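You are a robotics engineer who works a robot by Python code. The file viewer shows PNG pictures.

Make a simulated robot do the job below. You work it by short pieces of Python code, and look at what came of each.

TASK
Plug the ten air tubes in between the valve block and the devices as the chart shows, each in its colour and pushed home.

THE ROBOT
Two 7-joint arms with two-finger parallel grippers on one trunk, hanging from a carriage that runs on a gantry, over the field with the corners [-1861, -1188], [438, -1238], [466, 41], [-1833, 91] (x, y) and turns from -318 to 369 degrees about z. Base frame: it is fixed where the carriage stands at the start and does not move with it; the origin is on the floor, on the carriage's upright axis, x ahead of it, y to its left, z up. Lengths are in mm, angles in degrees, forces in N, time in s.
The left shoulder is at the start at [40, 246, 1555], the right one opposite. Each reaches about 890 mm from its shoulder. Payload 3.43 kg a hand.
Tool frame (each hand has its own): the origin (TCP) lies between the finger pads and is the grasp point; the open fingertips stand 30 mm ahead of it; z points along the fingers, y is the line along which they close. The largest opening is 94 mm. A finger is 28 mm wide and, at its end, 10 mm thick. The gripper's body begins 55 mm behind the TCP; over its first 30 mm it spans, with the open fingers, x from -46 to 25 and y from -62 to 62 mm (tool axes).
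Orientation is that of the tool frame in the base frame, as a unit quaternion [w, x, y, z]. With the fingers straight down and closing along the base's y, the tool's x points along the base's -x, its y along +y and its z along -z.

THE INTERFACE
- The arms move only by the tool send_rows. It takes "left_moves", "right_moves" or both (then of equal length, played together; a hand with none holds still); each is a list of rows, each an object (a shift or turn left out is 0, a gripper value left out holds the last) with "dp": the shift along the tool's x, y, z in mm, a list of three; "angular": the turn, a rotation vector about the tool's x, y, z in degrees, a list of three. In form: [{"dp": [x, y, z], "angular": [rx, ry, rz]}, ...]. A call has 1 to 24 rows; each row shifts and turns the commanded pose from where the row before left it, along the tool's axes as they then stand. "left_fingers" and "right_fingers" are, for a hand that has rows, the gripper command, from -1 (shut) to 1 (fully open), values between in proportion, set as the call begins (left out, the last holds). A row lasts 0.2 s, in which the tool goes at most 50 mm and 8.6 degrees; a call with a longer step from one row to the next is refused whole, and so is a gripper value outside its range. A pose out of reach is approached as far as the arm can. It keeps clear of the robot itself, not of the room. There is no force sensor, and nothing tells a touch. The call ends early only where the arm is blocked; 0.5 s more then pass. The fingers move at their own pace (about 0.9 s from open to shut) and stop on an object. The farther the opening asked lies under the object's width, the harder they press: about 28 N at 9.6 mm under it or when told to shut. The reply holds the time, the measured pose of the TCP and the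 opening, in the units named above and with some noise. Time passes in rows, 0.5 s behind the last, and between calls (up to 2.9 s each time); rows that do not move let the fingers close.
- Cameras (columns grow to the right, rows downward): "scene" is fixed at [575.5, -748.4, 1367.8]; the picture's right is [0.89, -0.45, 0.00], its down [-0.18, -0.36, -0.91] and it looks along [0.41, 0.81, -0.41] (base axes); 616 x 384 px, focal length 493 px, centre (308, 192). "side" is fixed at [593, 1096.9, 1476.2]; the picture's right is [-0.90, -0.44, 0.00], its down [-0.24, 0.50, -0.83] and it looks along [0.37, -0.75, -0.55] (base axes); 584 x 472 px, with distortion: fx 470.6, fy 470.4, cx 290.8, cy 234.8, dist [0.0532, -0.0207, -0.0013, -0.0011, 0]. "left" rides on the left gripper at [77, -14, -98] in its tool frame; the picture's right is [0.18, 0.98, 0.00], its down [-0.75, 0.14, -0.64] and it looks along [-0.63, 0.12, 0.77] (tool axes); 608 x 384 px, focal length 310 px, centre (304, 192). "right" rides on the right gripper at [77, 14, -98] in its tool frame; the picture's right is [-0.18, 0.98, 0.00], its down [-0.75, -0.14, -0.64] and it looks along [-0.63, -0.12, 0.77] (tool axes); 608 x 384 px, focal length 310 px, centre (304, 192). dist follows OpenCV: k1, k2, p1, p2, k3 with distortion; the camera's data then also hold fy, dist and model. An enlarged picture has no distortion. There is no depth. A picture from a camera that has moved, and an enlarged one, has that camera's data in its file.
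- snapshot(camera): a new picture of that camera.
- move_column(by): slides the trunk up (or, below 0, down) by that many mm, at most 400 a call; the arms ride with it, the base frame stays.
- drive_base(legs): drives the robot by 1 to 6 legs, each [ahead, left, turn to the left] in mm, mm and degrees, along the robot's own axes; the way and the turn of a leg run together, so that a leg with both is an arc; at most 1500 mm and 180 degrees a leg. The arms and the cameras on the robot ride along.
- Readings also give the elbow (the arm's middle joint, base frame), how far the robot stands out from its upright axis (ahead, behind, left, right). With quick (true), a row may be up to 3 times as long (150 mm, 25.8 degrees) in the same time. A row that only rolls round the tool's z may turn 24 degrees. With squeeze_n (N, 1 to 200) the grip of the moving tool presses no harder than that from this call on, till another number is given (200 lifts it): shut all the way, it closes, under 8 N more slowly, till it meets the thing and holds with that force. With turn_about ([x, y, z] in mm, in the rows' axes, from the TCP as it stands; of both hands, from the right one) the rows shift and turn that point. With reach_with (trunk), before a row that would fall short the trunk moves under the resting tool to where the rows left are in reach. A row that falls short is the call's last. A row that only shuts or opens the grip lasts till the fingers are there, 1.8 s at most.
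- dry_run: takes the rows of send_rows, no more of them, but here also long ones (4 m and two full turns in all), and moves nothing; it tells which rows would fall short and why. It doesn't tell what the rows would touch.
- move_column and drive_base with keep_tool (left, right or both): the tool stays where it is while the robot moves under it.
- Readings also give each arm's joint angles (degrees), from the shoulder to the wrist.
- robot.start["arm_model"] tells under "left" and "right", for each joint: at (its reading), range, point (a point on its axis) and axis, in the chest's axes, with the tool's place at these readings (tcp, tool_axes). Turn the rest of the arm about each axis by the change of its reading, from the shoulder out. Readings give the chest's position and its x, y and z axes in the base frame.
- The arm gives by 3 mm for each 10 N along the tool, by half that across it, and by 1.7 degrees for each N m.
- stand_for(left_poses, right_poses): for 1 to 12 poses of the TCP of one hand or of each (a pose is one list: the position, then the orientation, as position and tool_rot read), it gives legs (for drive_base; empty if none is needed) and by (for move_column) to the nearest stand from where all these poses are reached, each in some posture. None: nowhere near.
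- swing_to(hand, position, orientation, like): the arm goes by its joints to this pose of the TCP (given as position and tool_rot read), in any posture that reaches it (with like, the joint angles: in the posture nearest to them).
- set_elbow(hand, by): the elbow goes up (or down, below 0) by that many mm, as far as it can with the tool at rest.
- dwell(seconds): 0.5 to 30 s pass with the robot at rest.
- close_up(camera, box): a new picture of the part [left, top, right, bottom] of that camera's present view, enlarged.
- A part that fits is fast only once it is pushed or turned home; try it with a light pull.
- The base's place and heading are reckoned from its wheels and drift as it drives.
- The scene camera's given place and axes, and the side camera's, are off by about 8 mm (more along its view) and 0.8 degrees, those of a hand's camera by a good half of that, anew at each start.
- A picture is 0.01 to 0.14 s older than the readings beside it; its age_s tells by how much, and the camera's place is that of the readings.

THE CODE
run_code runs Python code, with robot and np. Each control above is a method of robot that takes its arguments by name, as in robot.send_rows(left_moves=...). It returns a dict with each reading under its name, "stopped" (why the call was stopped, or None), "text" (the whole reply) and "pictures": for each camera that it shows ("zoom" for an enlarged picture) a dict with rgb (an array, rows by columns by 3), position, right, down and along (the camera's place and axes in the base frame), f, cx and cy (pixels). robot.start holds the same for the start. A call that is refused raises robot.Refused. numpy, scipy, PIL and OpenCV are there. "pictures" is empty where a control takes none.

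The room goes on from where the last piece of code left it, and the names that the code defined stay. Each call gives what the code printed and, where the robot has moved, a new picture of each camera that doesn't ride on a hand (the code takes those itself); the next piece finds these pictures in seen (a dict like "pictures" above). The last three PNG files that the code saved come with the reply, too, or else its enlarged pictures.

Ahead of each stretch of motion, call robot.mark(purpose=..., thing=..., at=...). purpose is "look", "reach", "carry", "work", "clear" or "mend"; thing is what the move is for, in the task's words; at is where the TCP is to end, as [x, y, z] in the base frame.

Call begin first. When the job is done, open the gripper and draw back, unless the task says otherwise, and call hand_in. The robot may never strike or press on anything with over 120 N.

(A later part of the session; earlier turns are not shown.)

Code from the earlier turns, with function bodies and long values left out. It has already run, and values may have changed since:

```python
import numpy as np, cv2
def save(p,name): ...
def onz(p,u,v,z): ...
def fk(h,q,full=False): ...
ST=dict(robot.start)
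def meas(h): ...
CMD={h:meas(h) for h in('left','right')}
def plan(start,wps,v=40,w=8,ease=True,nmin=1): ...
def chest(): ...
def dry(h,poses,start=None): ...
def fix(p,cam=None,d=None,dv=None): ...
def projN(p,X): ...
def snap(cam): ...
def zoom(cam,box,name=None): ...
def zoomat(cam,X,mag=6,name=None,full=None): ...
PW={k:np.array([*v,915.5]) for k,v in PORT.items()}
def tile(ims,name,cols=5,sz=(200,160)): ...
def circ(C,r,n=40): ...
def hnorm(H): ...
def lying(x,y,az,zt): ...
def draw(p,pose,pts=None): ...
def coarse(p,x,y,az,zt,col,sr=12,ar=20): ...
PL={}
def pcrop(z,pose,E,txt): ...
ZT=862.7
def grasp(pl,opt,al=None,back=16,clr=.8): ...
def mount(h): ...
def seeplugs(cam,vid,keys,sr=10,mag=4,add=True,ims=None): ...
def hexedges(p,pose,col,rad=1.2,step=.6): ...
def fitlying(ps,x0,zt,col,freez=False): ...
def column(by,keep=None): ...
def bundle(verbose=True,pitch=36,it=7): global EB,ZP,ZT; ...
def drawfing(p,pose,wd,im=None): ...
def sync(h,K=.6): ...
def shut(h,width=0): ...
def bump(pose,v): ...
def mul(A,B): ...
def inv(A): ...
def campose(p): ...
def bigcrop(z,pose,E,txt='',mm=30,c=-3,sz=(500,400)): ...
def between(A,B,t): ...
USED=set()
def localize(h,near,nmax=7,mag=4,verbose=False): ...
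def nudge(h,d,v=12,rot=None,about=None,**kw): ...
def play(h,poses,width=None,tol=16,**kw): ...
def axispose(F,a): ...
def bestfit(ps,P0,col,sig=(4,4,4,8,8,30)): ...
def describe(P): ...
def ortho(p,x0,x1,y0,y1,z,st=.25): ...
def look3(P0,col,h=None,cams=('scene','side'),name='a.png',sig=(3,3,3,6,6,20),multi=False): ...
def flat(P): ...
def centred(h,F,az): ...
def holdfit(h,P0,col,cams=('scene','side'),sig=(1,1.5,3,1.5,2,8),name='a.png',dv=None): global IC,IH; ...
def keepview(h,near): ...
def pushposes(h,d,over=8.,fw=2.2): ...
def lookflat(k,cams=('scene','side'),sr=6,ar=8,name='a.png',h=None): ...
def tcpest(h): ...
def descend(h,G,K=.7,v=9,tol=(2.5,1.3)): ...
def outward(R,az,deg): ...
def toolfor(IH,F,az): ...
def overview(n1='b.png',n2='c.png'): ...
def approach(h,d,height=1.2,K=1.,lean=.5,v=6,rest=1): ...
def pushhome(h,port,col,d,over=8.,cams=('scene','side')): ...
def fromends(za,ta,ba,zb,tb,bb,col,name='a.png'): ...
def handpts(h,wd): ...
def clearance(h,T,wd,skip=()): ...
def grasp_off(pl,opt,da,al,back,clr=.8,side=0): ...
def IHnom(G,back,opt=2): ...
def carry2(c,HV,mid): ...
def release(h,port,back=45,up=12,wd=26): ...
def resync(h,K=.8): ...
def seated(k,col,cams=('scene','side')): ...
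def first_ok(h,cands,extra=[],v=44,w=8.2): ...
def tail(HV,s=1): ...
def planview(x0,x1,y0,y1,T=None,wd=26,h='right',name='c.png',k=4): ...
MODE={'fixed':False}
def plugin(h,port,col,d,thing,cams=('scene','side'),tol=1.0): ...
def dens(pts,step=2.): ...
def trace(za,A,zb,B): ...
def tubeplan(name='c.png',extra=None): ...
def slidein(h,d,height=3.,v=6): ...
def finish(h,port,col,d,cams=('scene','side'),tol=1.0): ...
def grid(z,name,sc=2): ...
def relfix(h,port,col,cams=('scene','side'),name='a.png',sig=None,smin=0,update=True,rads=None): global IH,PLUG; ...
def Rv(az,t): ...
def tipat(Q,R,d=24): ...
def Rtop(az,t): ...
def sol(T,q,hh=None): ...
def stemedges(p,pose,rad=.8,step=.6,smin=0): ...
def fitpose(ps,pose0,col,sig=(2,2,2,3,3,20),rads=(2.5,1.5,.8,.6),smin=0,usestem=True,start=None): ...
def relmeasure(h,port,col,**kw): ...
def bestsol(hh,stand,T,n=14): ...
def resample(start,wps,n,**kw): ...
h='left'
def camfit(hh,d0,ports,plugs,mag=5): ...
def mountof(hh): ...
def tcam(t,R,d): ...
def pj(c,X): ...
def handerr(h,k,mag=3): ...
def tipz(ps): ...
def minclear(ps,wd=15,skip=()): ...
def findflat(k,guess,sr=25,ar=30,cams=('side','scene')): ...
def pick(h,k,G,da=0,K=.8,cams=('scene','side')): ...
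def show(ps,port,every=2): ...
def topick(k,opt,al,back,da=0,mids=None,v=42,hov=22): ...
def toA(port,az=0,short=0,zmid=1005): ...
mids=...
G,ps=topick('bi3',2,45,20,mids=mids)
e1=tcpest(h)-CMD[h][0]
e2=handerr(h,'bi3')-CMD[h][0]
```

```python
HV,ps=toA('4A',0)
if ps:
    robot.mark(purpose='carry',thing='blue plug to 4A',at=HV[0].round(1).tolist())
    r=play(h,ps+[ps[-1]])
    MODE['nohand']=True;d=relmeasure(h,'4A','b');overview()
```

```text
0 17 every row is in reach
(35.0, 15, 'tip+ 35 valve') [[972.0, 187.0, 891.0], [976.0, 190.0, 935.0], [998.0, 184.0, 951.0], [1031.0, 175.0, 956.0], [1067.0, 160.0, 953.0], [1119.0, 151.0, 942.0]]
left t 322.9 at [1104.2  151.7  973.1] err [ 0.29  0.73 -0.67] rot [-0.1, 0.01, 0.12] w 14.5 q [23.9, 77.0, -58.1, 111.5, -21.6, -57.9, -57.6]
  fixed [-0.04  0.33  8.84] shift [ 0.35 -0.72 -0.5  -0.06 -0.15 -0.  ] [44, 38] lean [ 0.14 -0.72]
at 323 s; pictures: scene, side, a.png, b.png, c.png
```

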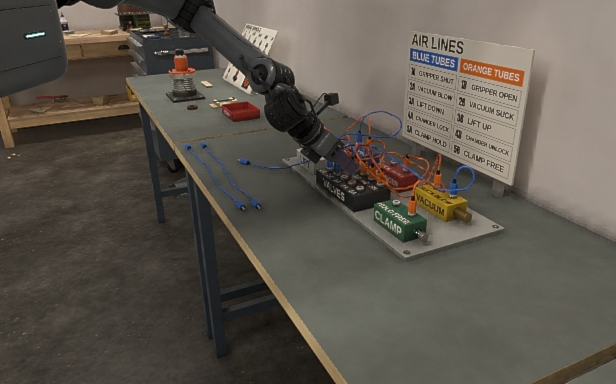

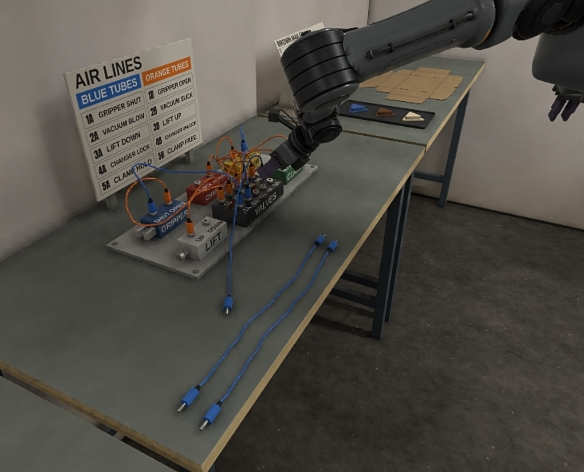

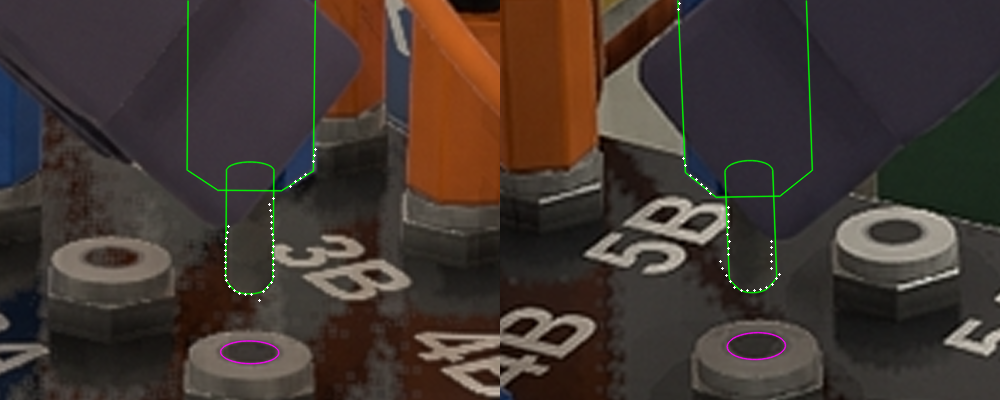

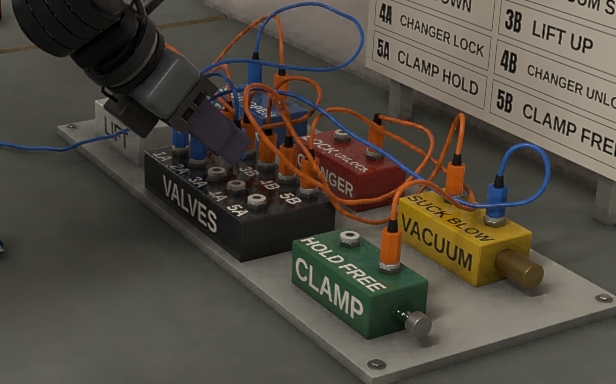

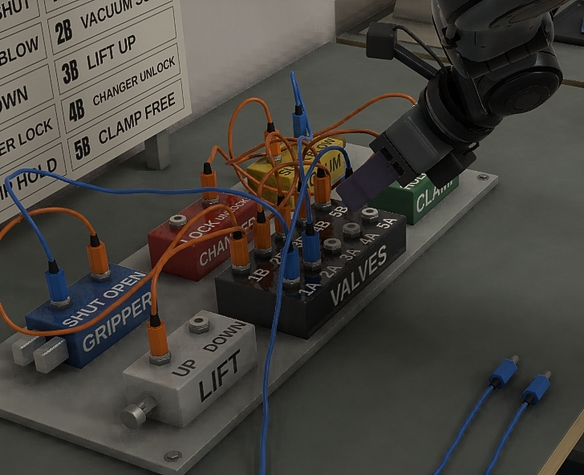

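```python
IH=mul(inv(meas(h)),PLUG)
d=plugin(h,'4A','b',d,'blue plug into 4A',tol=1.2);print(d,USED)
if '4A' in USED:
    B=release(h,'4A',back=45,up=22,wd=24)
    c=CMD[h];W=(c[0]-c[1][:,2]*20+[0,0,3],c[1])
    r=play(h,plan(CMD[h],[W,B],v=25))
    tile(seated('4A','b'),'a.png',2,(350,350))
    X=onz(fix(snap('side')),228,309,ZT+7);findflat('bo3',[X[0],X[1],120]);zoom('side',[160,140,320,340],'c.png')
```

```text
left t 323.6 at [1104.3  150.9  965.3] err [ 0.3   0.46 -1.86] rot [-0.09, -0.21, 0.14] w 14.5 q [23.7, 76.1, -59.0, 110.6, -19.3, -58.3, -59.6]
  fixed [0.3  0.42 1.56] shift [-0.07  0.55 -0.46 -0.16 -0.12 -0.05] [45, 39] lean [ 0.42 -0.2 ]
left t 324.5 at [1104.4  150.9  959.7] err [0.67 0.84 1.1 ] rot [0.12, -0.47, 0.23] w 14.5 q [23.5, 75.3, -59.9, 109.8, -17.0, -58.7, -61.2]
  entered: asked 8.6 went 6.6
  fixed [-0.06 -0.09 -5.05] shift [ 0.57 -0.15  0.66 -0.02 -0.07 -0.1 ] [13, 12] lean [ 0.62 -0.13]
left t 325.7 at [1103.8  150.7  948.3] err [0.07 0.64 8.65] rot [-0.02, -0.98, 0.55] w 14.5 q [23.1, 74.1, -61.7, 108.2, -11.9, -58.8, -64.5]
  fixed [  0.54  -0.32 -16.39] shift [-0.25 -0.19  0.82 -0.05  0.02 -0.04] [8, 11] lean [ 1.04 -0.22]
left t 326.5 at [1104.7  151.2  949.1] err [ 0.97  1.14 -0.75] rot [0.01, -0.21, 0.19] w 14.5 q [23.2, 74.5, -60.9, 108.3, -14.5, -57.8, -63.0]
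  fixed [  0.53  -0.28 -16.23] shift [ 0.03 -0.53  1.14 -0.06  0.02 -0.02] [8, 8] lean [ 0.27 -0.19]
HOME 4A
[  0.53  -0.28 -16.23] {'UNLOCK', 'SUCK', 'OPEN', '2B', '2A', '3B', '4A', '1A', 'FREE', 'BLOW', '5B', 'UP', '1B', 'SHUT', '4B'}
grip 327.2 23.8 [0.97 0.34 1.75]
left t 328.4 at [1072.   150.6 1003.1] err [ 0.27  0.74 -0.39] rot [-0.05, -0.21, 0.04] w 23.8 q [22.9, 80.2, -55.1, 120.0, -30.9, -62.3, -48.6]
4A face above collar -0.12 (sd 0.13) xy [ 0.18 -0.12] lean [-0.96  0.43]
coarse [991.96 539.86 118.  ] 0.81
  side [992.96 538.86 118.  ] 0.83
  scene [992.96 538.86 114.  ] 0.75
bo3 [993.03 538.97 116.99 859.59] moved [ 1.07 -0.89 -1.01] 0.25
at 328 s; pictures: scene, side, a.png, b.png, c.png
```

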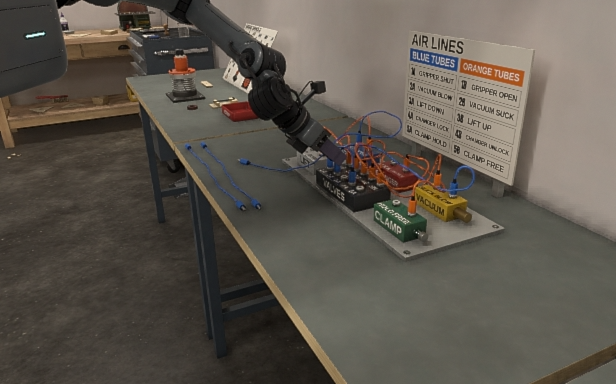

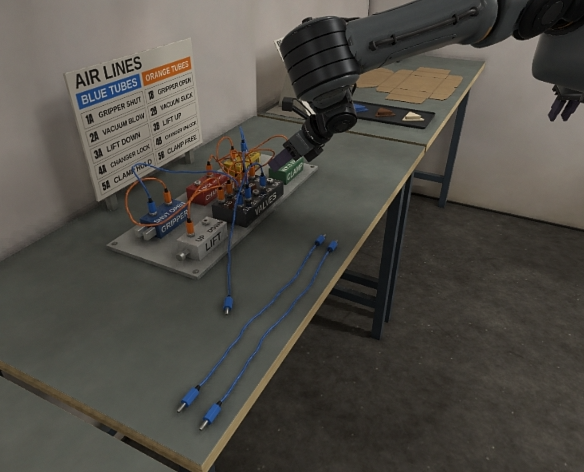

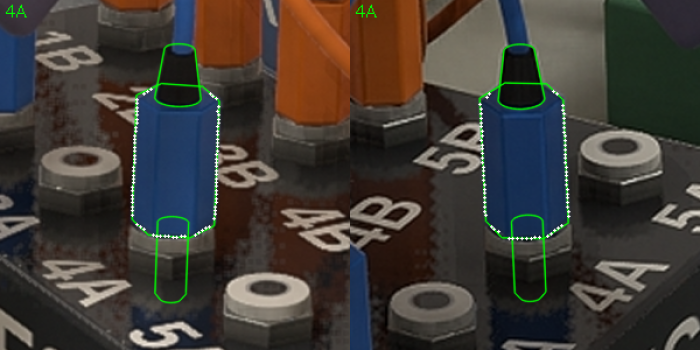

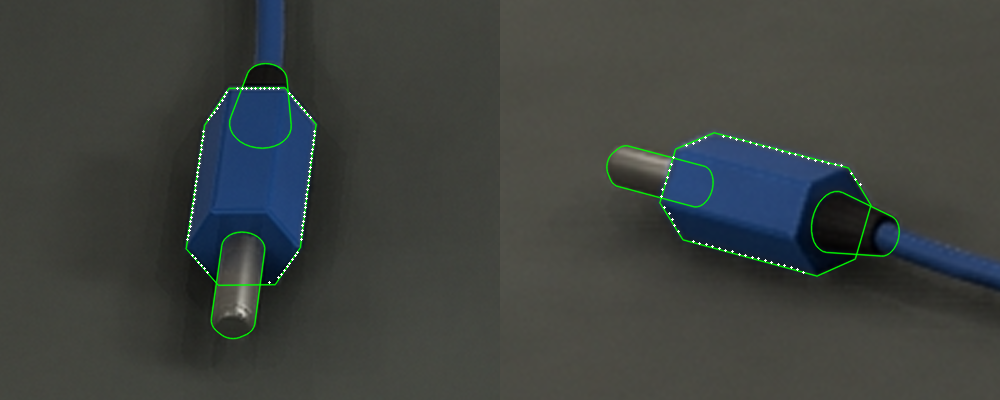

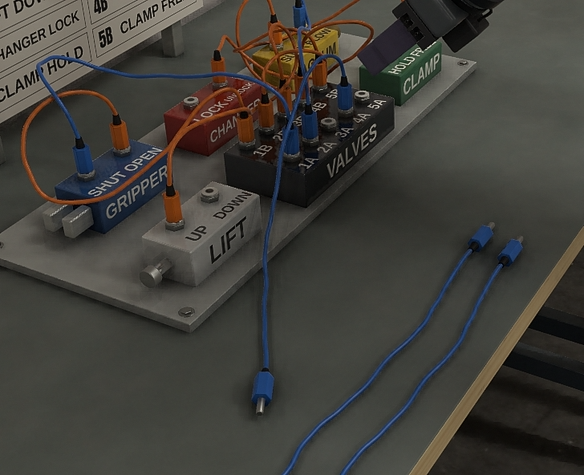

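```python
resync(h);c=CMD[h]
for al,da in ((59,0),(57,0),(55,0),(55,-8),(52,-8)):
    G=grasp_off(PL['bo3'],1,da,al,16);H=(G[0]+[0,0,20],G[1]);IHn=IHnom(G,16,1)
    Wb=toolfor(IHn,[1200,330,1150],-40);HB=toolfor(IHn,[1300,215,1080],-15)
    p2=plan(G,[(G[0]+[12,-28,46],between(G,Wb,.2)),(np.array([1075,430,1075.]),between(G,Wb,.7)),Wb,HB],v=60,w=12)
    for t1,t2 in ((30,45),(20,38),(10,30)):
        wp=[(np.array([1030,310,1045.]),Rtop(42,t1)),(H[0]+[12,-42,50],Rtop(100,t2)),H];ps=plan(c,wp,v=44,w=8.2)
        t=dry(h,ps+[G]);print(al,da,t1,len(ps),t[:150])
        if 'every' in t: print('    ',dry(h,ps[1::2]+[G]+p2)[:150]);break
    else: continue
    break
print(clearance(h,G,26,skip=('bo3',)))
for az in (-45,-35,-25,-12,0,12): print(az,clearance(h,toolfor(IHn,PW['LOCK'],az),26))
```

```text
59 0 30 17 every row is in reach
     left hand would fall short: row 14, 15, 16, 17, 18, 19, 20 (row 14: joint 6 at its end (1 is at the shoulder); short by 22.0 mm and 6.0 degrees; anoth
tip- 86 plate; finger- 15 table; tip+ 54 plate; finger+ 15 table; body 26 plate; box 17 table; wrist 29 lift; camera 131 lift
-45 tip- 12 changer; finger- 37 changer; tip+ 12 changer; finger+ 37 changer; body 36 2B; box 84 UNLOCK; wrist 74 1B; camera 39 1B
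-35 tip- 12 changer; finger- 37 changer; tip+ 12 changer; finger+ 37 changer; body 36 2B; box 82 UNLOCK; wrist 74 1B; camera 34 1B
-25 tip- 12 changer; finger- 32 UNLOCK; tip+ 12 changer; finger+ 37 changer; body 37 3B; box 80 UNLOCK; wrist 74 2B; camera 28 1A
-12 tip- 12 changer; finger- 26 UNLOCK; tip+ 12 changer; finger+ 37 changer; body 39 3B; box 75 UNLOCK; wrist 74 2B; camera 26 2A
0 tip- 12 changer; finger- 22 UNLOCK; tip+ 12 changer; finger+ 37 changer; body 43 1B; box 71 UNLOCK; wrist 74 2B; camera 25 2A
12 tip- 12 changer; finger- 19 UNLOCK; tip+ 12 changer; finger+ 37 changer; body 39 1B; box 67 UNLOCK; wrist 74 4B; camera 30 4A
at 328 s; pictures: scene, side
```

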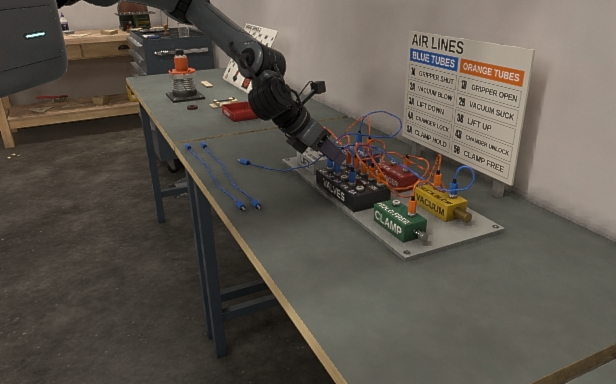

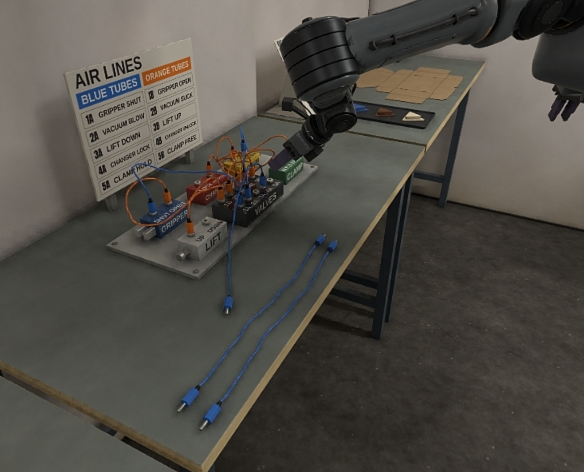

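```python
found=[]
for al in (58,56):
    G=grasp_off(PL['bo3'],1,0,al,16);H=(G[0]+[0,0,20],G[1]);IHn=IHnom(G,16,1)
    for t1,t2 in ((30,45),(20,38)):
        ps=plan(c,[(np.array([1030,310,1045.]),Rtop(42,t1)),(H[0]+[12,-42,50],Rtop(100,t2)),H],v=44,w=8.2);t=dry(h,ps+[G]);print(al,t1,t[:120])
        if 'every' not in t: continue
        for azb,zb,f1,f2 in ((-40,1150,.2,.7),(-40,1120,.35,.9),(-55,1130,.3,.85),(-20,1120,.3,.85)):
            Wb=toolfor(IHn,[1200,330,zb],azb);HB=toolfor(IHn,[1300,215,1080],-15)
            p2=plan(G,[(G[0]+[12,-28,46],between(G,Wb,f1)),(np.array([1075,430,1060.]),between(G,Wb,f2)),Wb,HB],v=60,w=12)
            t=dry(h,ps[1::2]+[G]+p2);print('     ',azb,zb,f1,t[:130])
            if 'every' in t: found.append((al,t1,t2,azb,zb,f1,f2))
print(found)
```

```text
58 30 every row is in reach
      -40 1150 0.2 left hand would fall short: row 15, 16, 17, 18, 19 (row 15: joint 6 at its end (1 is at the shoulder); short by 32.0 mm and 9.0 de
      -40 1120 0.35 left hand would fall short: row 17, 18, 19, 20 (row 17: joint 6 at its end (1 is at the shoulder); short by 27.0 mm and 5.0 degree
      -55 1130 0.3 left hand would fall short: row 15, 16, 17, 18, 19, 20, 21 (row 15: joint 6 at its end (1 is at the shoulder); short by 10.0 mm an
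      -20 1120 0.3 every row is in reach
58 20 every row is in reach
      -40 1150 0.2 every row is in reach
      -40 1120 0.35 every row is in reach
      -55 1130 0.3 every row is in reach
      -20 1120 0.3 every row is in reach
56 30 every row is in reach
      -40 1150 0.2 left hand would fall short: row 15, 16, 17, 18, 19 (row 15: joint 6 at its end (1 is at the shoulder); short by 26.0 mm and 7.0 de
      -40 1120 0.35 left hand would fall short: row 17, 18, 19 (row 17: joint 6 at its end (1 is at the shoulder); short by 23.0 mm and 4.0 degrees; a
      -55 1130 0.3 left hand would fall short: row 15, 16, 17, 18, 19, 20 (row 15: joint 6 at its end (1 is at the shoulder); short by 10.0 mm and 3.
      -20 1120 0.3 every row is in reach
56 20 every row is in reach
      -40 1150 0.2 every row is in reach
      -40 1120 0.35 every row is in reach
      -55 1130 0.3 every row is in reach
      -20 1120 0.3 every row is in reach
[(58, 30, 45, -20, 1120, 0.3, 0.85), (58, 20, 38, -40, 1150, 0.2, 0.7), (58, 20, 38, -40, 1120, 0.35, 0.9), (58, 20, 38, -55, 1130, 0.3, 0.85), (58, 20, 38, -20, 1120, 0.3, 0.85), (56, 30, 45, -20, 1120, 0.3, 0.85), (56, 20, 38, -40, 1150, 0.2, 0.7), (56, 20, 38, -40, 1120, 0.35, 0.9), (56, 20, 38, -55, 1130, 0.3, 0.85), (56, 20, 38, -20, 1120, 0.3, 0.85)]
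at 328 s; pictures: scene, side
```

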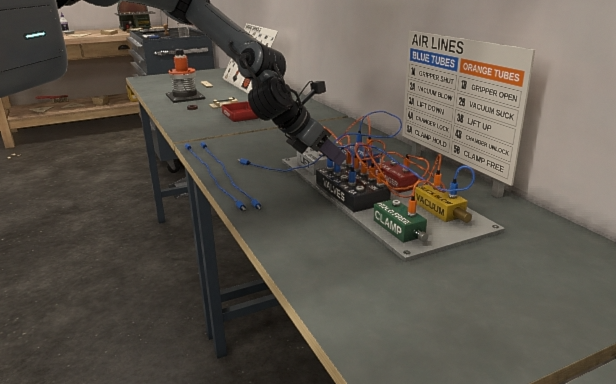

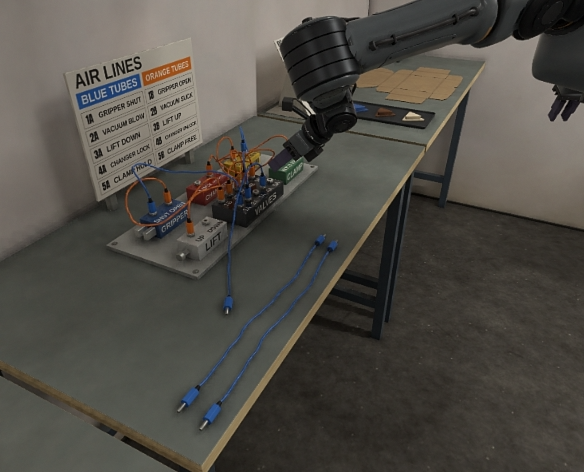

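```python
G=grasp_off(PL['bo3'],1,0,57.5,16);H=(G[0]+[0,0,20],G[1])
ps=first_ok(h,[[(np.array([1030,310,1045.]),Rtop(42,t1)),(H[0]+[12,-42,50],Rtop(100,t2)),H] for t1,t2 in((19,37),(12,32))],[G],v=44)
print(minclear(ps,26,skip=('bo3',)))
robot.mark(purpose='reach',thing='free plug of the blue 4A tube',at=G[0].round(1).tolist())
r=play(h,ps+[ps[-1]],width=27);print(tcpest(h)-CMD[h][0],handerr(h,'bo3')-CMD[h][0])
cpos,Rc=chest();p,R,Pj,A=fk(h,np.array(ST[h+'_joint angles']),True);print([(Rc@x+cpos).round().tolist() for x in Pj[3:]]);print(dry(h,[G]))
tile([zoom('scene',[220,80,370,200])['rgb'],zoom('side',[160,150,310,340])['rgb'],snap(h)['rgb']],'a.png',3,(560,420))
```

```text
0 18 every row is in reach
(36.0, 17, 'finger+ 36 table')
left t 332.9 at [1009.4  509.4  908.3] err [ 1.04  0.53 -0.14] rot [-0.16, 0.0, -0.2] w 26.8 q [61.3, 56.4, -126.6, 46.4, -83.5, -1.7, 61.1]
[1.08 0.15 0.05] [ 1.4  -0.2  -0.08]
[[926.0, 320.0, 1266.0], [1114.0, 304.0, 1054.0], [1084.0, 362.0, 1011.0], [1063.0, 403.0, 981.0]]
every row is in reach
at 333 s; pictures: scene, side, a.png
```

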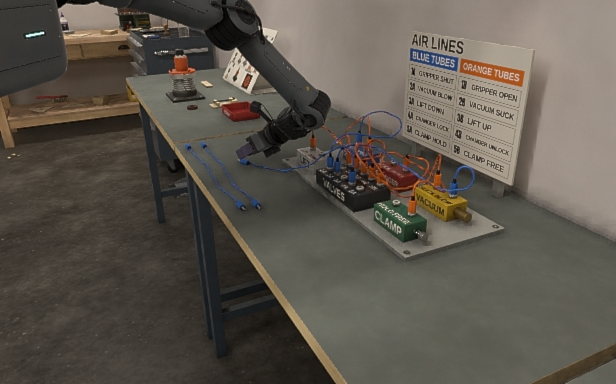

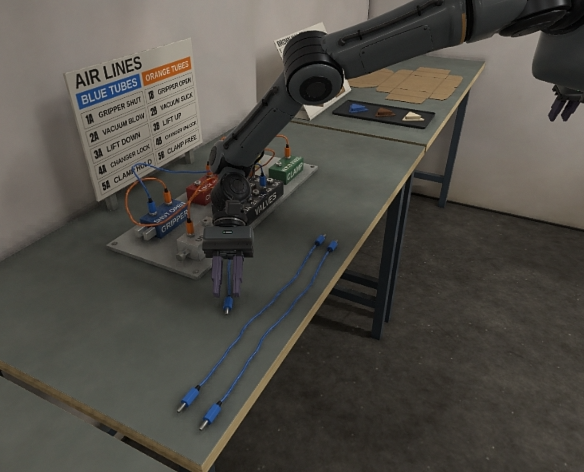

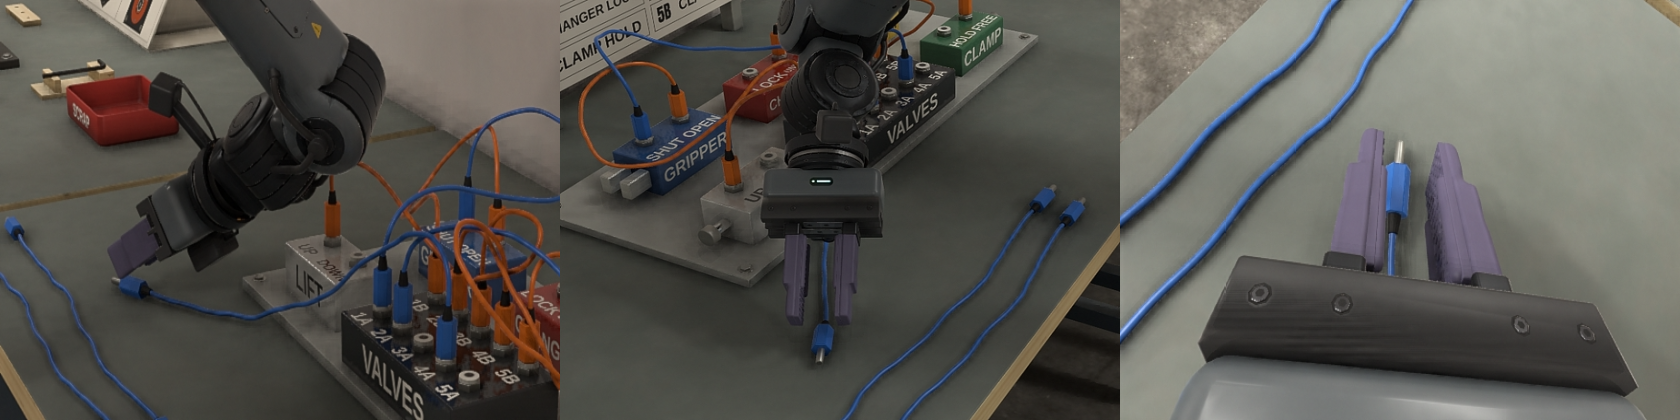

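```python
P=pick(h,'bo3',G,K=.6)
c=CMD[h]
cands=[]
for azb,zb,f1,f2 in ((-40,1150,.2,.7),(-40,1130,.35,.9),(-20,1130,.3,.85)):
    Wb=toolfor(IH,[1195,335,zb],azb);HB=toolfor(IH,[1330,235,1095],-22)
    cands.append([(c[0]+[12,-28,46],between(c,Wb,f1)),(np.array([1075,430,1065.]),between(c,Wb,f2)),Wb,HB])
ps=first_ok(h,cands,[toolfor(IH,PW['LOCK']+[0,0,60],-22),toolfor(IH,PW['LOCK']+[0,0,-8],-22)],v=44)
if ps: show(ps,'4A')
```

```text
left t 334.1 at [1008.   510.1  889.2] err [-0.36  1.23  0.76] rot [-0.26, -0.06, -0.32] w 26.8 q [57.2, 53.0, -126.5, 40.9, -81.4, 0.9, 60.0]
  off: along 1.3 side 0.5 up 0.4
  by hand camera [-0.52 -0.57 -0.48]
grip 334.8 14.7 [-0.26  1.43  0.56]
front [992.49 538.94 866.56] h 6.8 az 117.4 pitch 0.5 roll 1.5
  hand view off by [ 0.92  1.14  1.24  0.28 -0.49 -1.27]
  in tool [-1.24 -1.06 39.56] [ 0.55 -0.01  0.84] 33.2306289609259
0 18 every row is in reach
[995. 526. 888.] 352 | [1012.  498.  918.] 321 | [1034.  473.  953.] 301 | [1063.  445.  994.] 288 | [1104.  408. 1053.] 285 | [1157.  365. 1115.] 300 | [1225.  312. 1132.] 297 | [1289.  265. 1110.] 287 | [1330.  234. 1079.] 281 | (48.0, 0, 'finger- 48 table')
at 335 s; pictures: scene, side, a.png
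```

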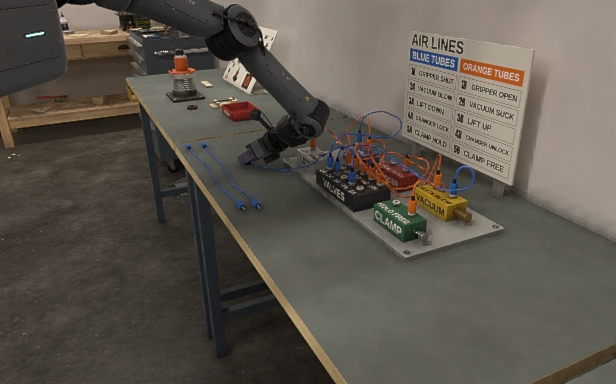

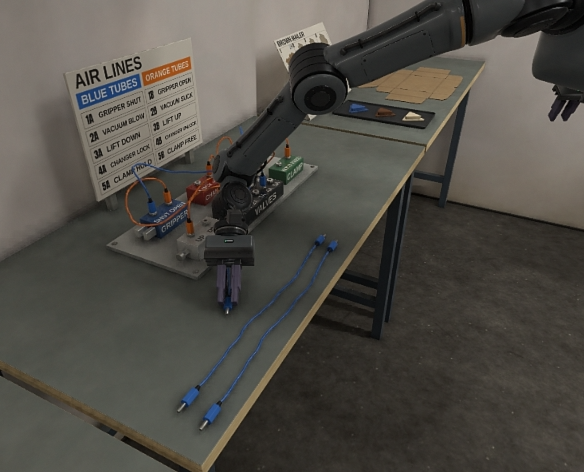

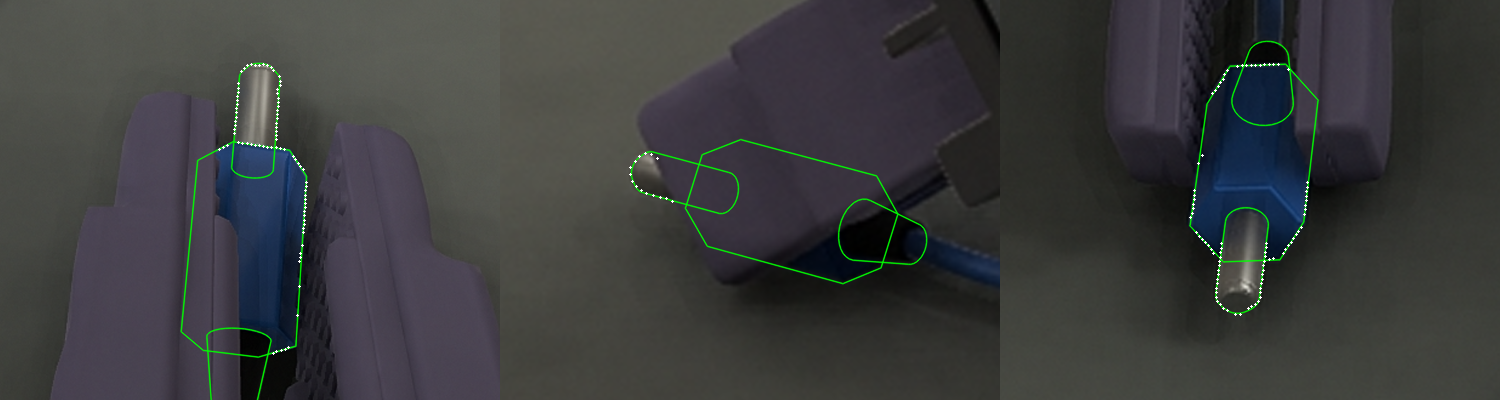

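```python
robot.mark(purpose='carry',thing='blue plug of the 4A tube to CHANGER LOCK',at=toolfor(IH,PW['LOCK']+[0,0,24],-22)[0].round(1).tolist())
r=play(h,ps)
za=zoom('scene',[310,55,460,205]);zb=zoom('side',[150,70,300,230]);grid(za,'a.png');grid(zb,'b.png');save(snap(h),'c.png')
```

```text
left t 338.9 at [1310.   241.9 1127.5] err [ 0.93 -1.91  0.09] rot [0.26, -0.06, 0.12] w 14.6 q [86.4, 75.0, -91.4, 65.5, -52.1, -1.7, 94.1]
at 339 s; pictures: scene, side, a.png, b.png, c.png
```

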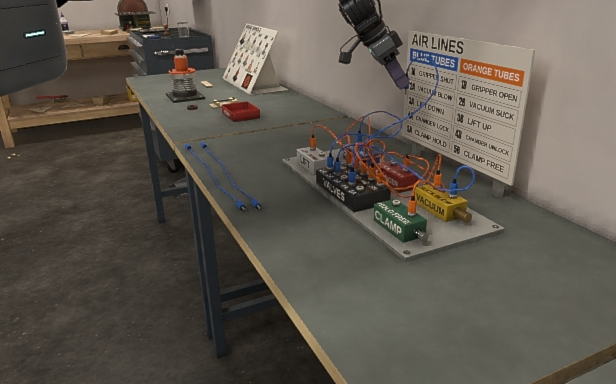

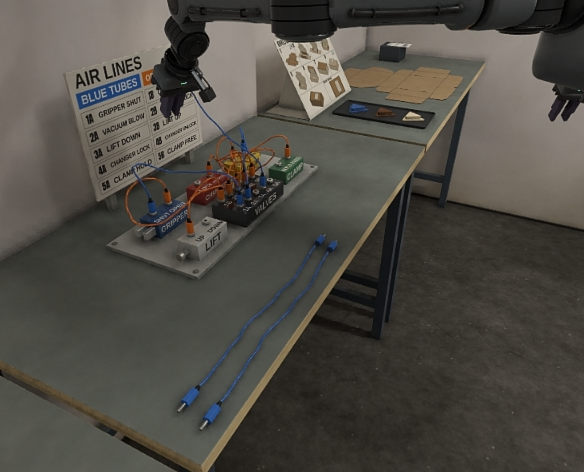

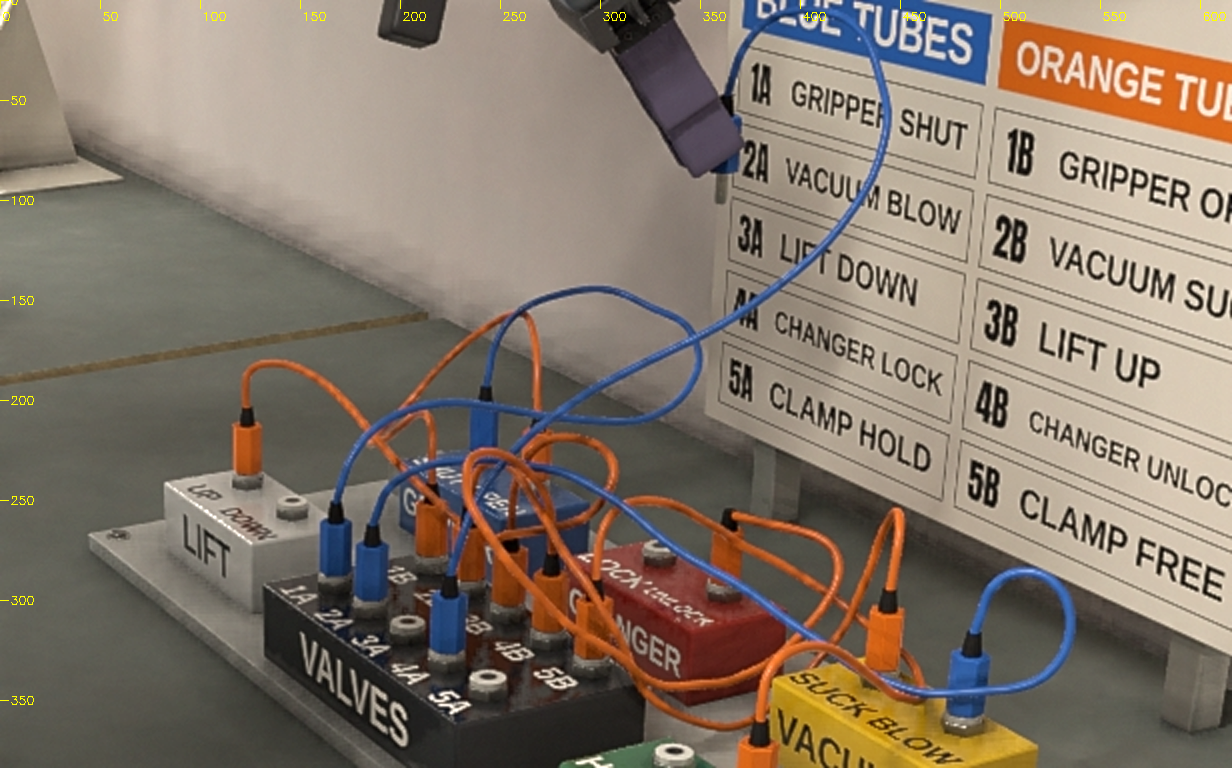

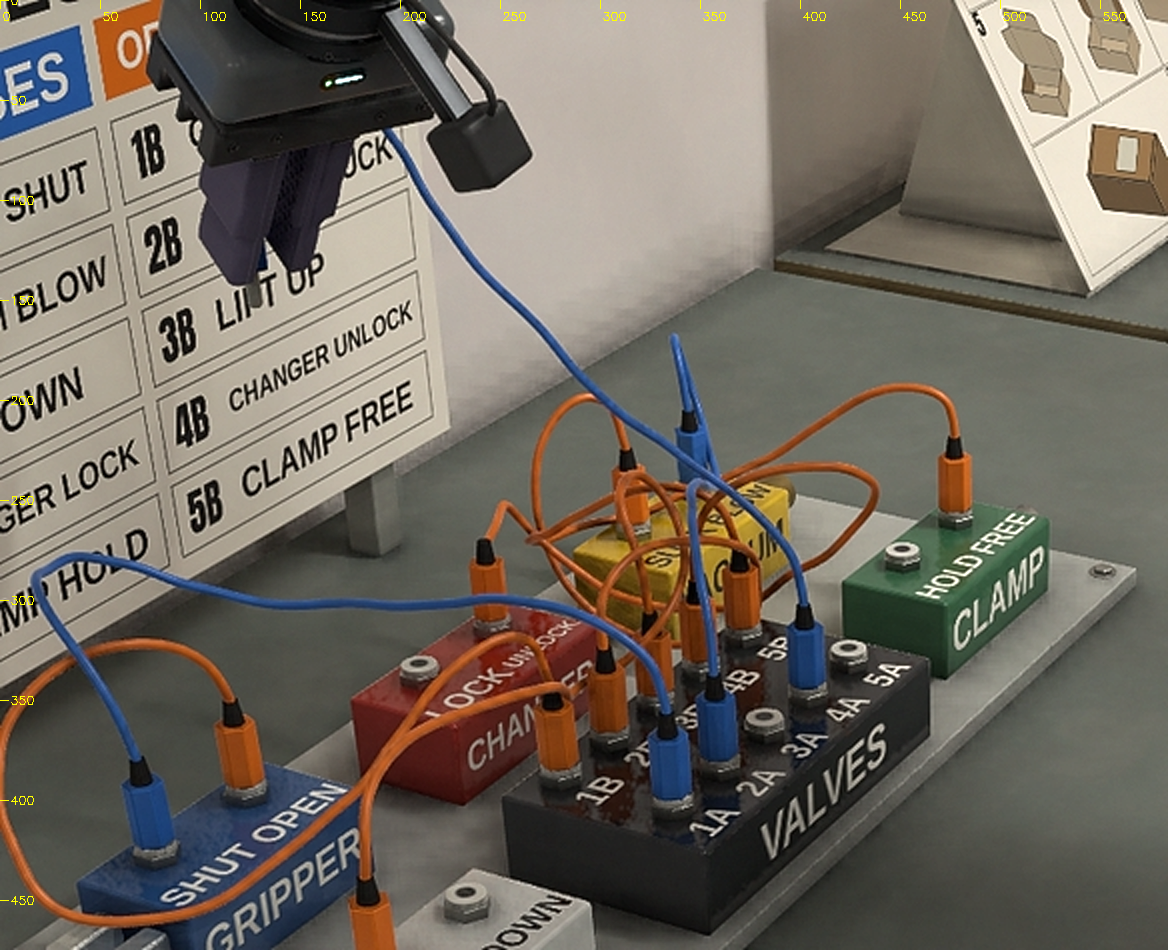

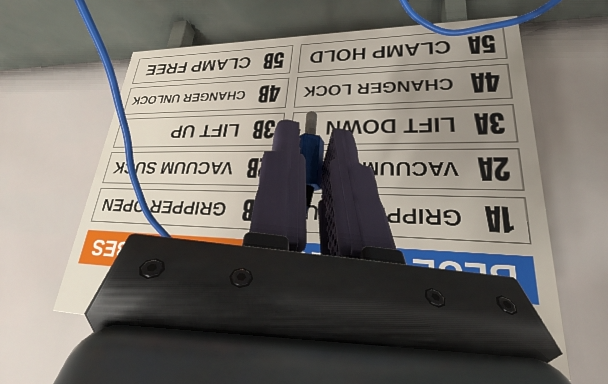

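```python
resync(h,.6);MODE['nohand']=True
HV=toolfor(IH,PW['LOCK']+[0,0,25],-5)
ps=plan(CMD[h],[toolfor(IH,PW['LOCK']+[14,6,95],-10),(HV[0]+[1,0,28],HV[1]),HV],v=26);print(dry(h,ps+[toolfor(IH,PW['LOCK']+[0,0,-8],-5)]),minclear(ps+[toolfor(IH,PW['LOCK'],-5)],skip=()),clearance(h,toolfor(IH,PW['LOCK'],-5),15))
r=play(h,ps+[ps[-1]])
d=relmeasure(h,'LOCK','b')
zoom('scene',[320,100,460,200],'b.png');tile([zoom('side',[160,120,290,230])['rgb'],snap(h)['rgb']],'c.png',2,(600,440))
```

```text
every row is in reach (10.0, 8, 'tip+ 10 changer') tip- 10 changer; finger- 29 UNLOCK; tip+ 10 changer; finger+ 34 changer; body 37 3B; box 73 UNLOCK; wrist 69 1B; camera 17 2A
left t 340.9 at [1263.7  213.5  971.8] err [-1.12  0.43 -3.59] rot [0.02, -0.04, -0.31] w 14.6 q [72.0, 70.6, -100.1, 73.6, -34.2, -16.9, 120.6]
  fixed [-2.28 -0.27  4.68] shift [ 1.11  0.15  0.74 -0.02  0.03  0.  ] [6, 22] lean [-0.05 -0.49]
at 341 s; pictures: scene, side, a.png, b.png, c.png
```

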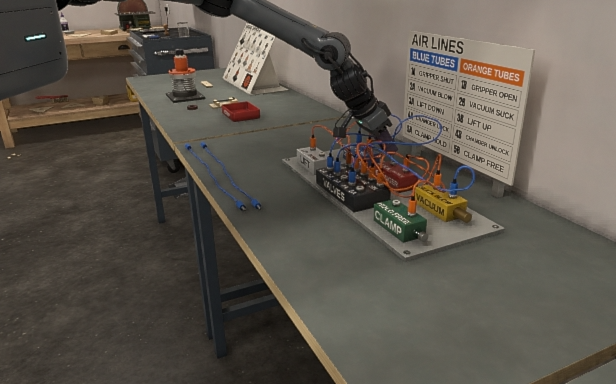

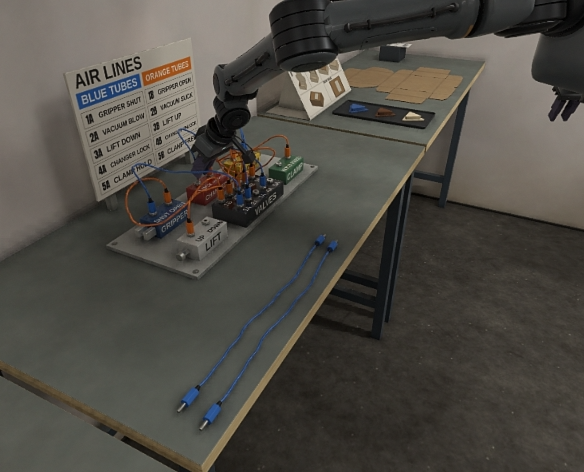

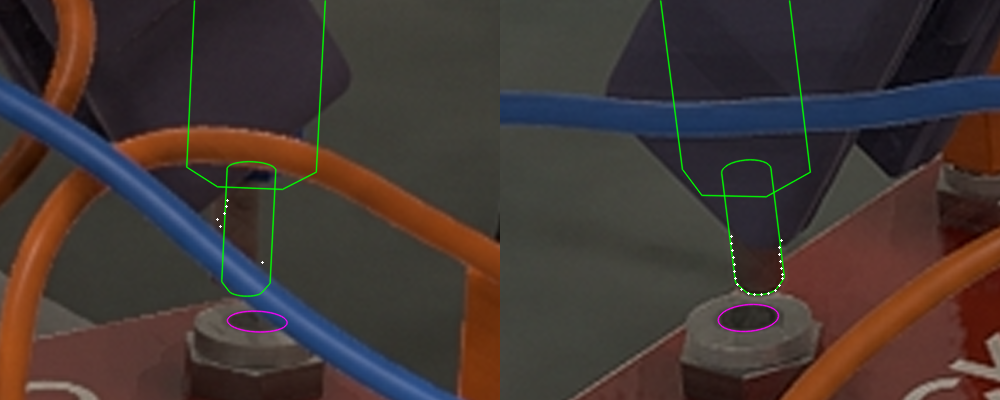

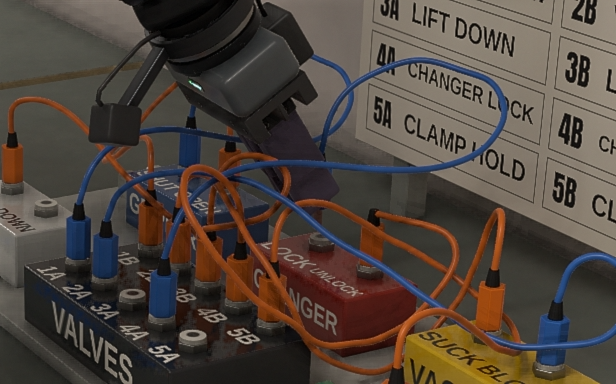

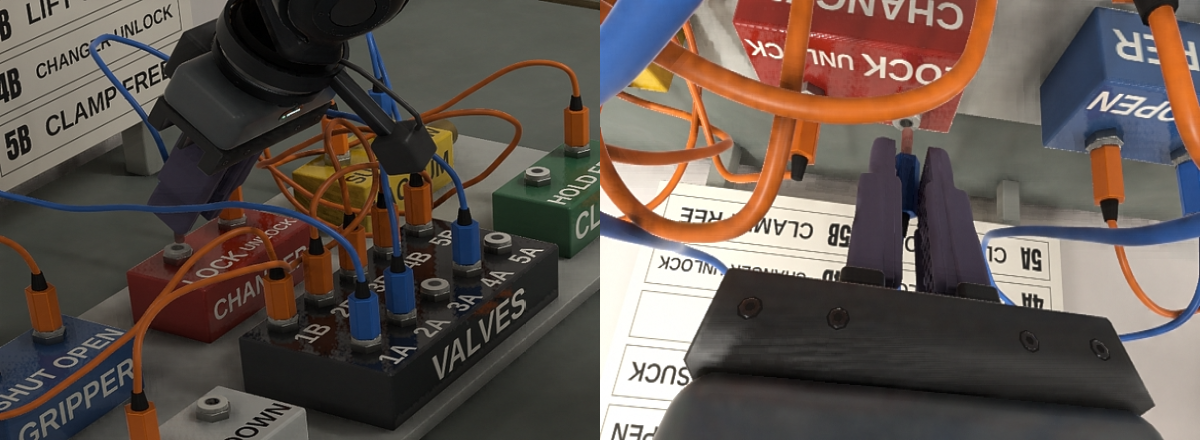

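```python
MODE['nohand']=False
dv,full,obs=localize(h,PW['LOCK'],verbose=True)
d=relmeasure(h,'LOCK','b',sig=(1.2,1.2,1.2,.4,.4,1),rads=(2,1.3,.8,.6),update=False)
```

```text
LOCK [ 0.83 -1.54  0.  ] 3.92 0.49 0.7
  hand [-1.89 -0.27  5.18] fixed [-2.29 -0.23  4.73] all [-2.2  -0.28  5.3 ] shift [-0.    0.11  0.06 -0.19  0.37  0.09] [71, 5, 20] lean [ 0.22 -0.48]
at 341 s; pictures: a.png
```

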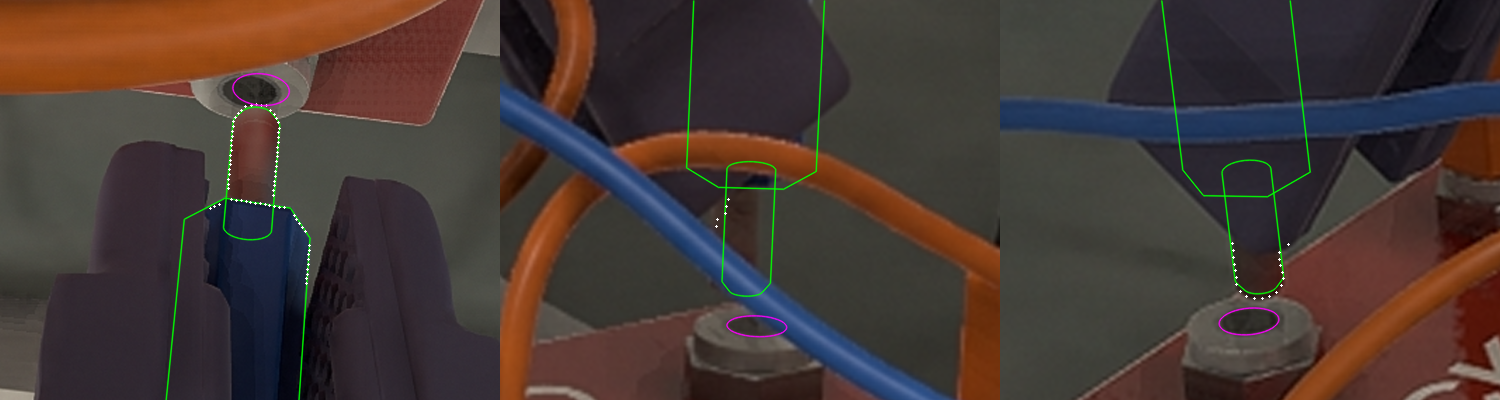

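```python
d=np.array([-3.3,1.0,4.8])
robot.mark(purpose='work',thing='blue plug into CHANGER LOCK',at=(meas(h)[0]+[-d[0],-d[1],-d[2]-16]).round(1).tolist())
approach(h,d,height=2.2,K=.9,lean=0)
def trio(h,port,name='a.png',mm=16):
    ims=[]
    for z in [zoomat(h,PW[port]+[0,0,6],5)]+[zoomat(c,PW[port]+[0,0,6],6) for c in('scene','side')]:
        z=fix(z);X=PW[port]+[0,0,6];hw=z['f']*mm/np.linalg.norm(X-z['position']);uv=projN(z,X);k=250/hw
        M=np.array([[k,0,250-k*uv[0]+.5*k-.5],[0,k,250-k*uv[1]+.5*k-.5]]);im=cv2.warpAffine(z['rgb'],M,(500,500),flags=cv2.INTER_CUBIC);im=np.clip(im*1.6,0,255).astype(np.uint8)
        q=dict(z);q.update(f=z['f']*k,cx=(z['cx']-uv[0])*k+250,cy=(z['cy']-uv[1])*k+250)
        s=z['right']*[1,1,0];s=np.cross(X-z['position'],[0,0,1.]);s/=np.linalg.norm(s)
        for g in(-3,3):
            for t in np.arange(0,20,2.): u=projN(q,PW[port]+s*g+[0,0,t]);cv2.circle(im,(int(u[0]),int(u[1])),1,(0,255,0),-1)
        cv2.polylines(im,[((projN(q,circ(PW[port],3.7))-.5)*16).astype(np.int32)],True,(255,0,255),1,cv2.LINE_AA,4);ims.append(im)
    tile(ims,name,3,(500,500))
d=relmeasure(h,'LOCK','b',sig=(1.2,1.2,1.2,.4,.4,1),rads=(2,1.3,.8,.6),update=False,name='b.png');trio(h,'LOCK')
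```

```text
left t 341.6 at [1267.   212.6  969.9] err [-0.79  0.43 -2.89] rot [0.02, -0.04, -0.31] w 14.6 q [71.8, 69.9, -100.0, 72.5, -34.2, -16.5, 120.4]
  hand [ 3.65 -1.69  3.37] fixed [ 6.2  -1.57  1.7 ] all [ 5.88 -1.61  2.23] shift [-2.67  0.57  1.42  0.05  0.11  0.08] [69, 10, 12] lean [ 0.52 -0.79]
at 342 s; pictures: scene, side, b.png, a.png
```

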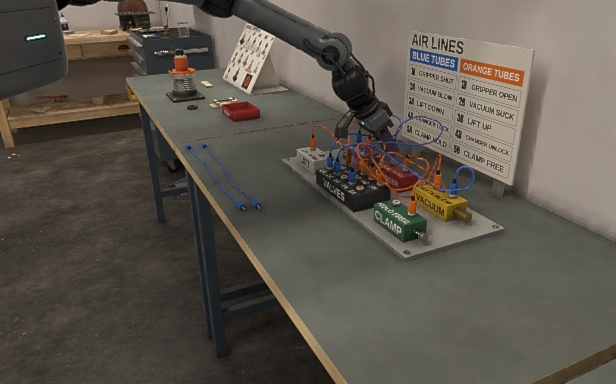

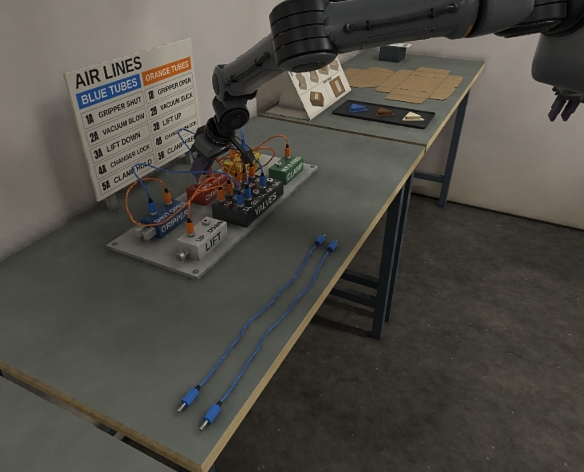

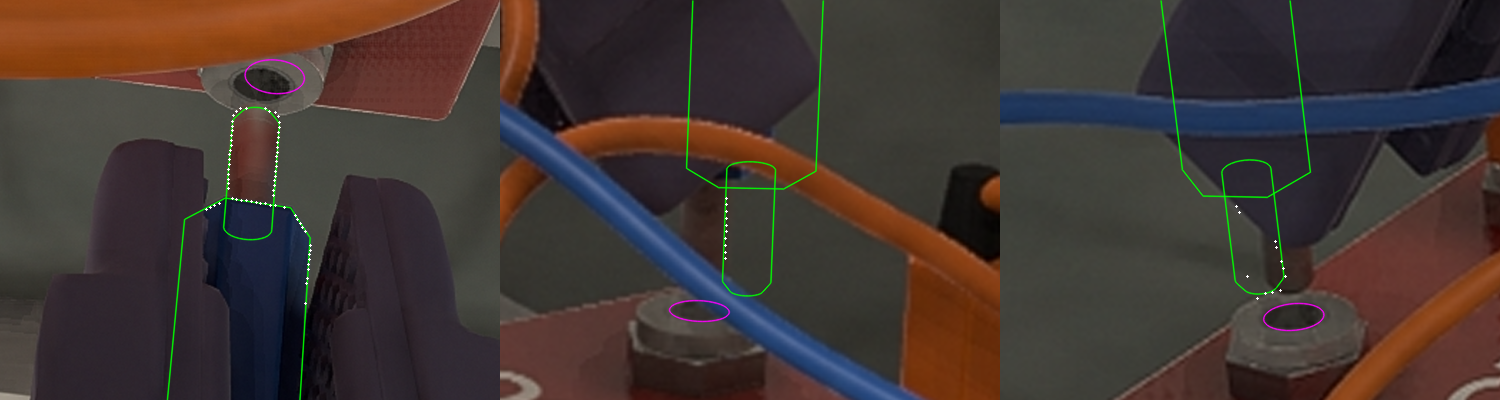

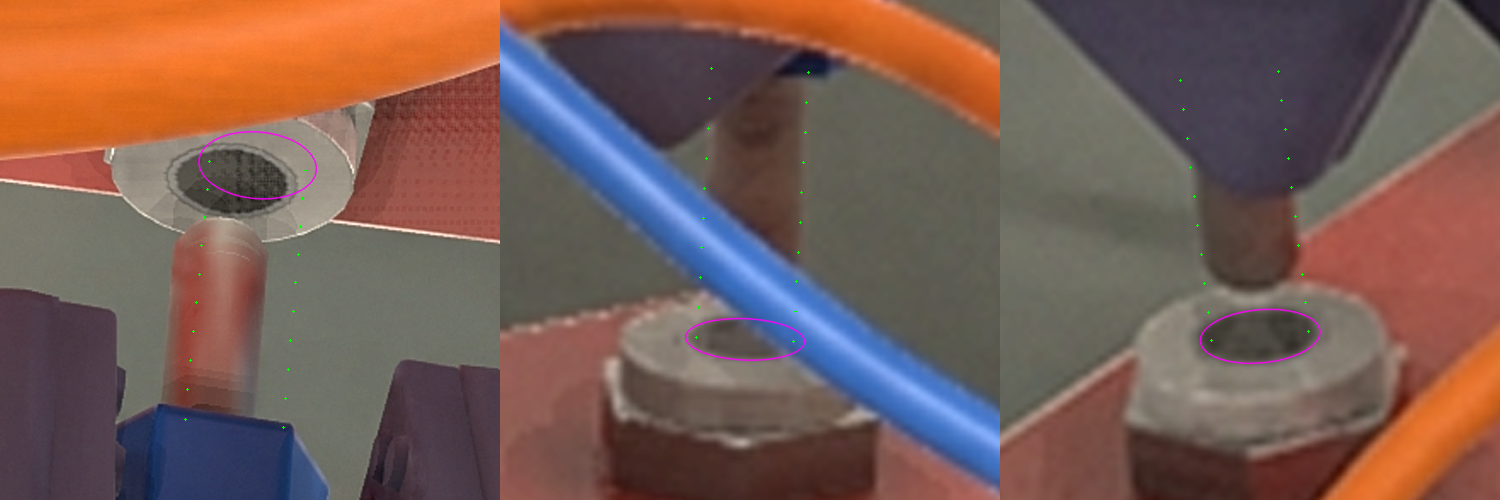

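```python
def pushkin(h,port,d,over=8.):
    p,R=CMD[h];lat=np.array([-d[0],-d[1],0])*.9;dn=np.array([0,0,-1.]);z0=tcpest(h)[2]
    play(h,[(p+lat+dn*a,R) for a in np.linspace(0,d[2]+7,4)[1:]-[.8,.3,0]])
    went=z0-tcpest(h)[2];print('  entered: asked %.1f went %.1f'%(d[2]+7,went))
    if went<d[2]+7-3.2: print('RESISTS');return False
    rem=16+d[2]-went;p=CMD[h][0]
    play(h,[(p+dn*a,R) for a in np.linspace(0,rem+over,6)[1:]]);dep=z0-tcpest(h)[2]-d[2];print('  depth %.1f'%dep)
    if dep<14.8: print('NOT HOME');return False
    play(h,plan(CMD[h],[(p+dn*(rem-2.5),R)],v=7));dep=z0-tcpest(h)[2]-d[2];print('  depth after pull %.1f'%dep)
    if dep>14.6: USED.add(port);print('HOME',port);return True
pushkin(h,'LOCK',np.array([0,0,4.4]));trio(h,'LOCK')
```

```text
left t 342.4 at [1266.4  212.5  963.3] err [-1.39  0.33  1.91] rot [0.02, -0.15, -0.31] w 14.6 q [70.7, 69.3, -100.1, 71.6, -32.8, -16.2, 120.4]
  entered: asked 11.4 went 7.4
RESISTS
at 342 s; pictures: scene, side, a.png
```

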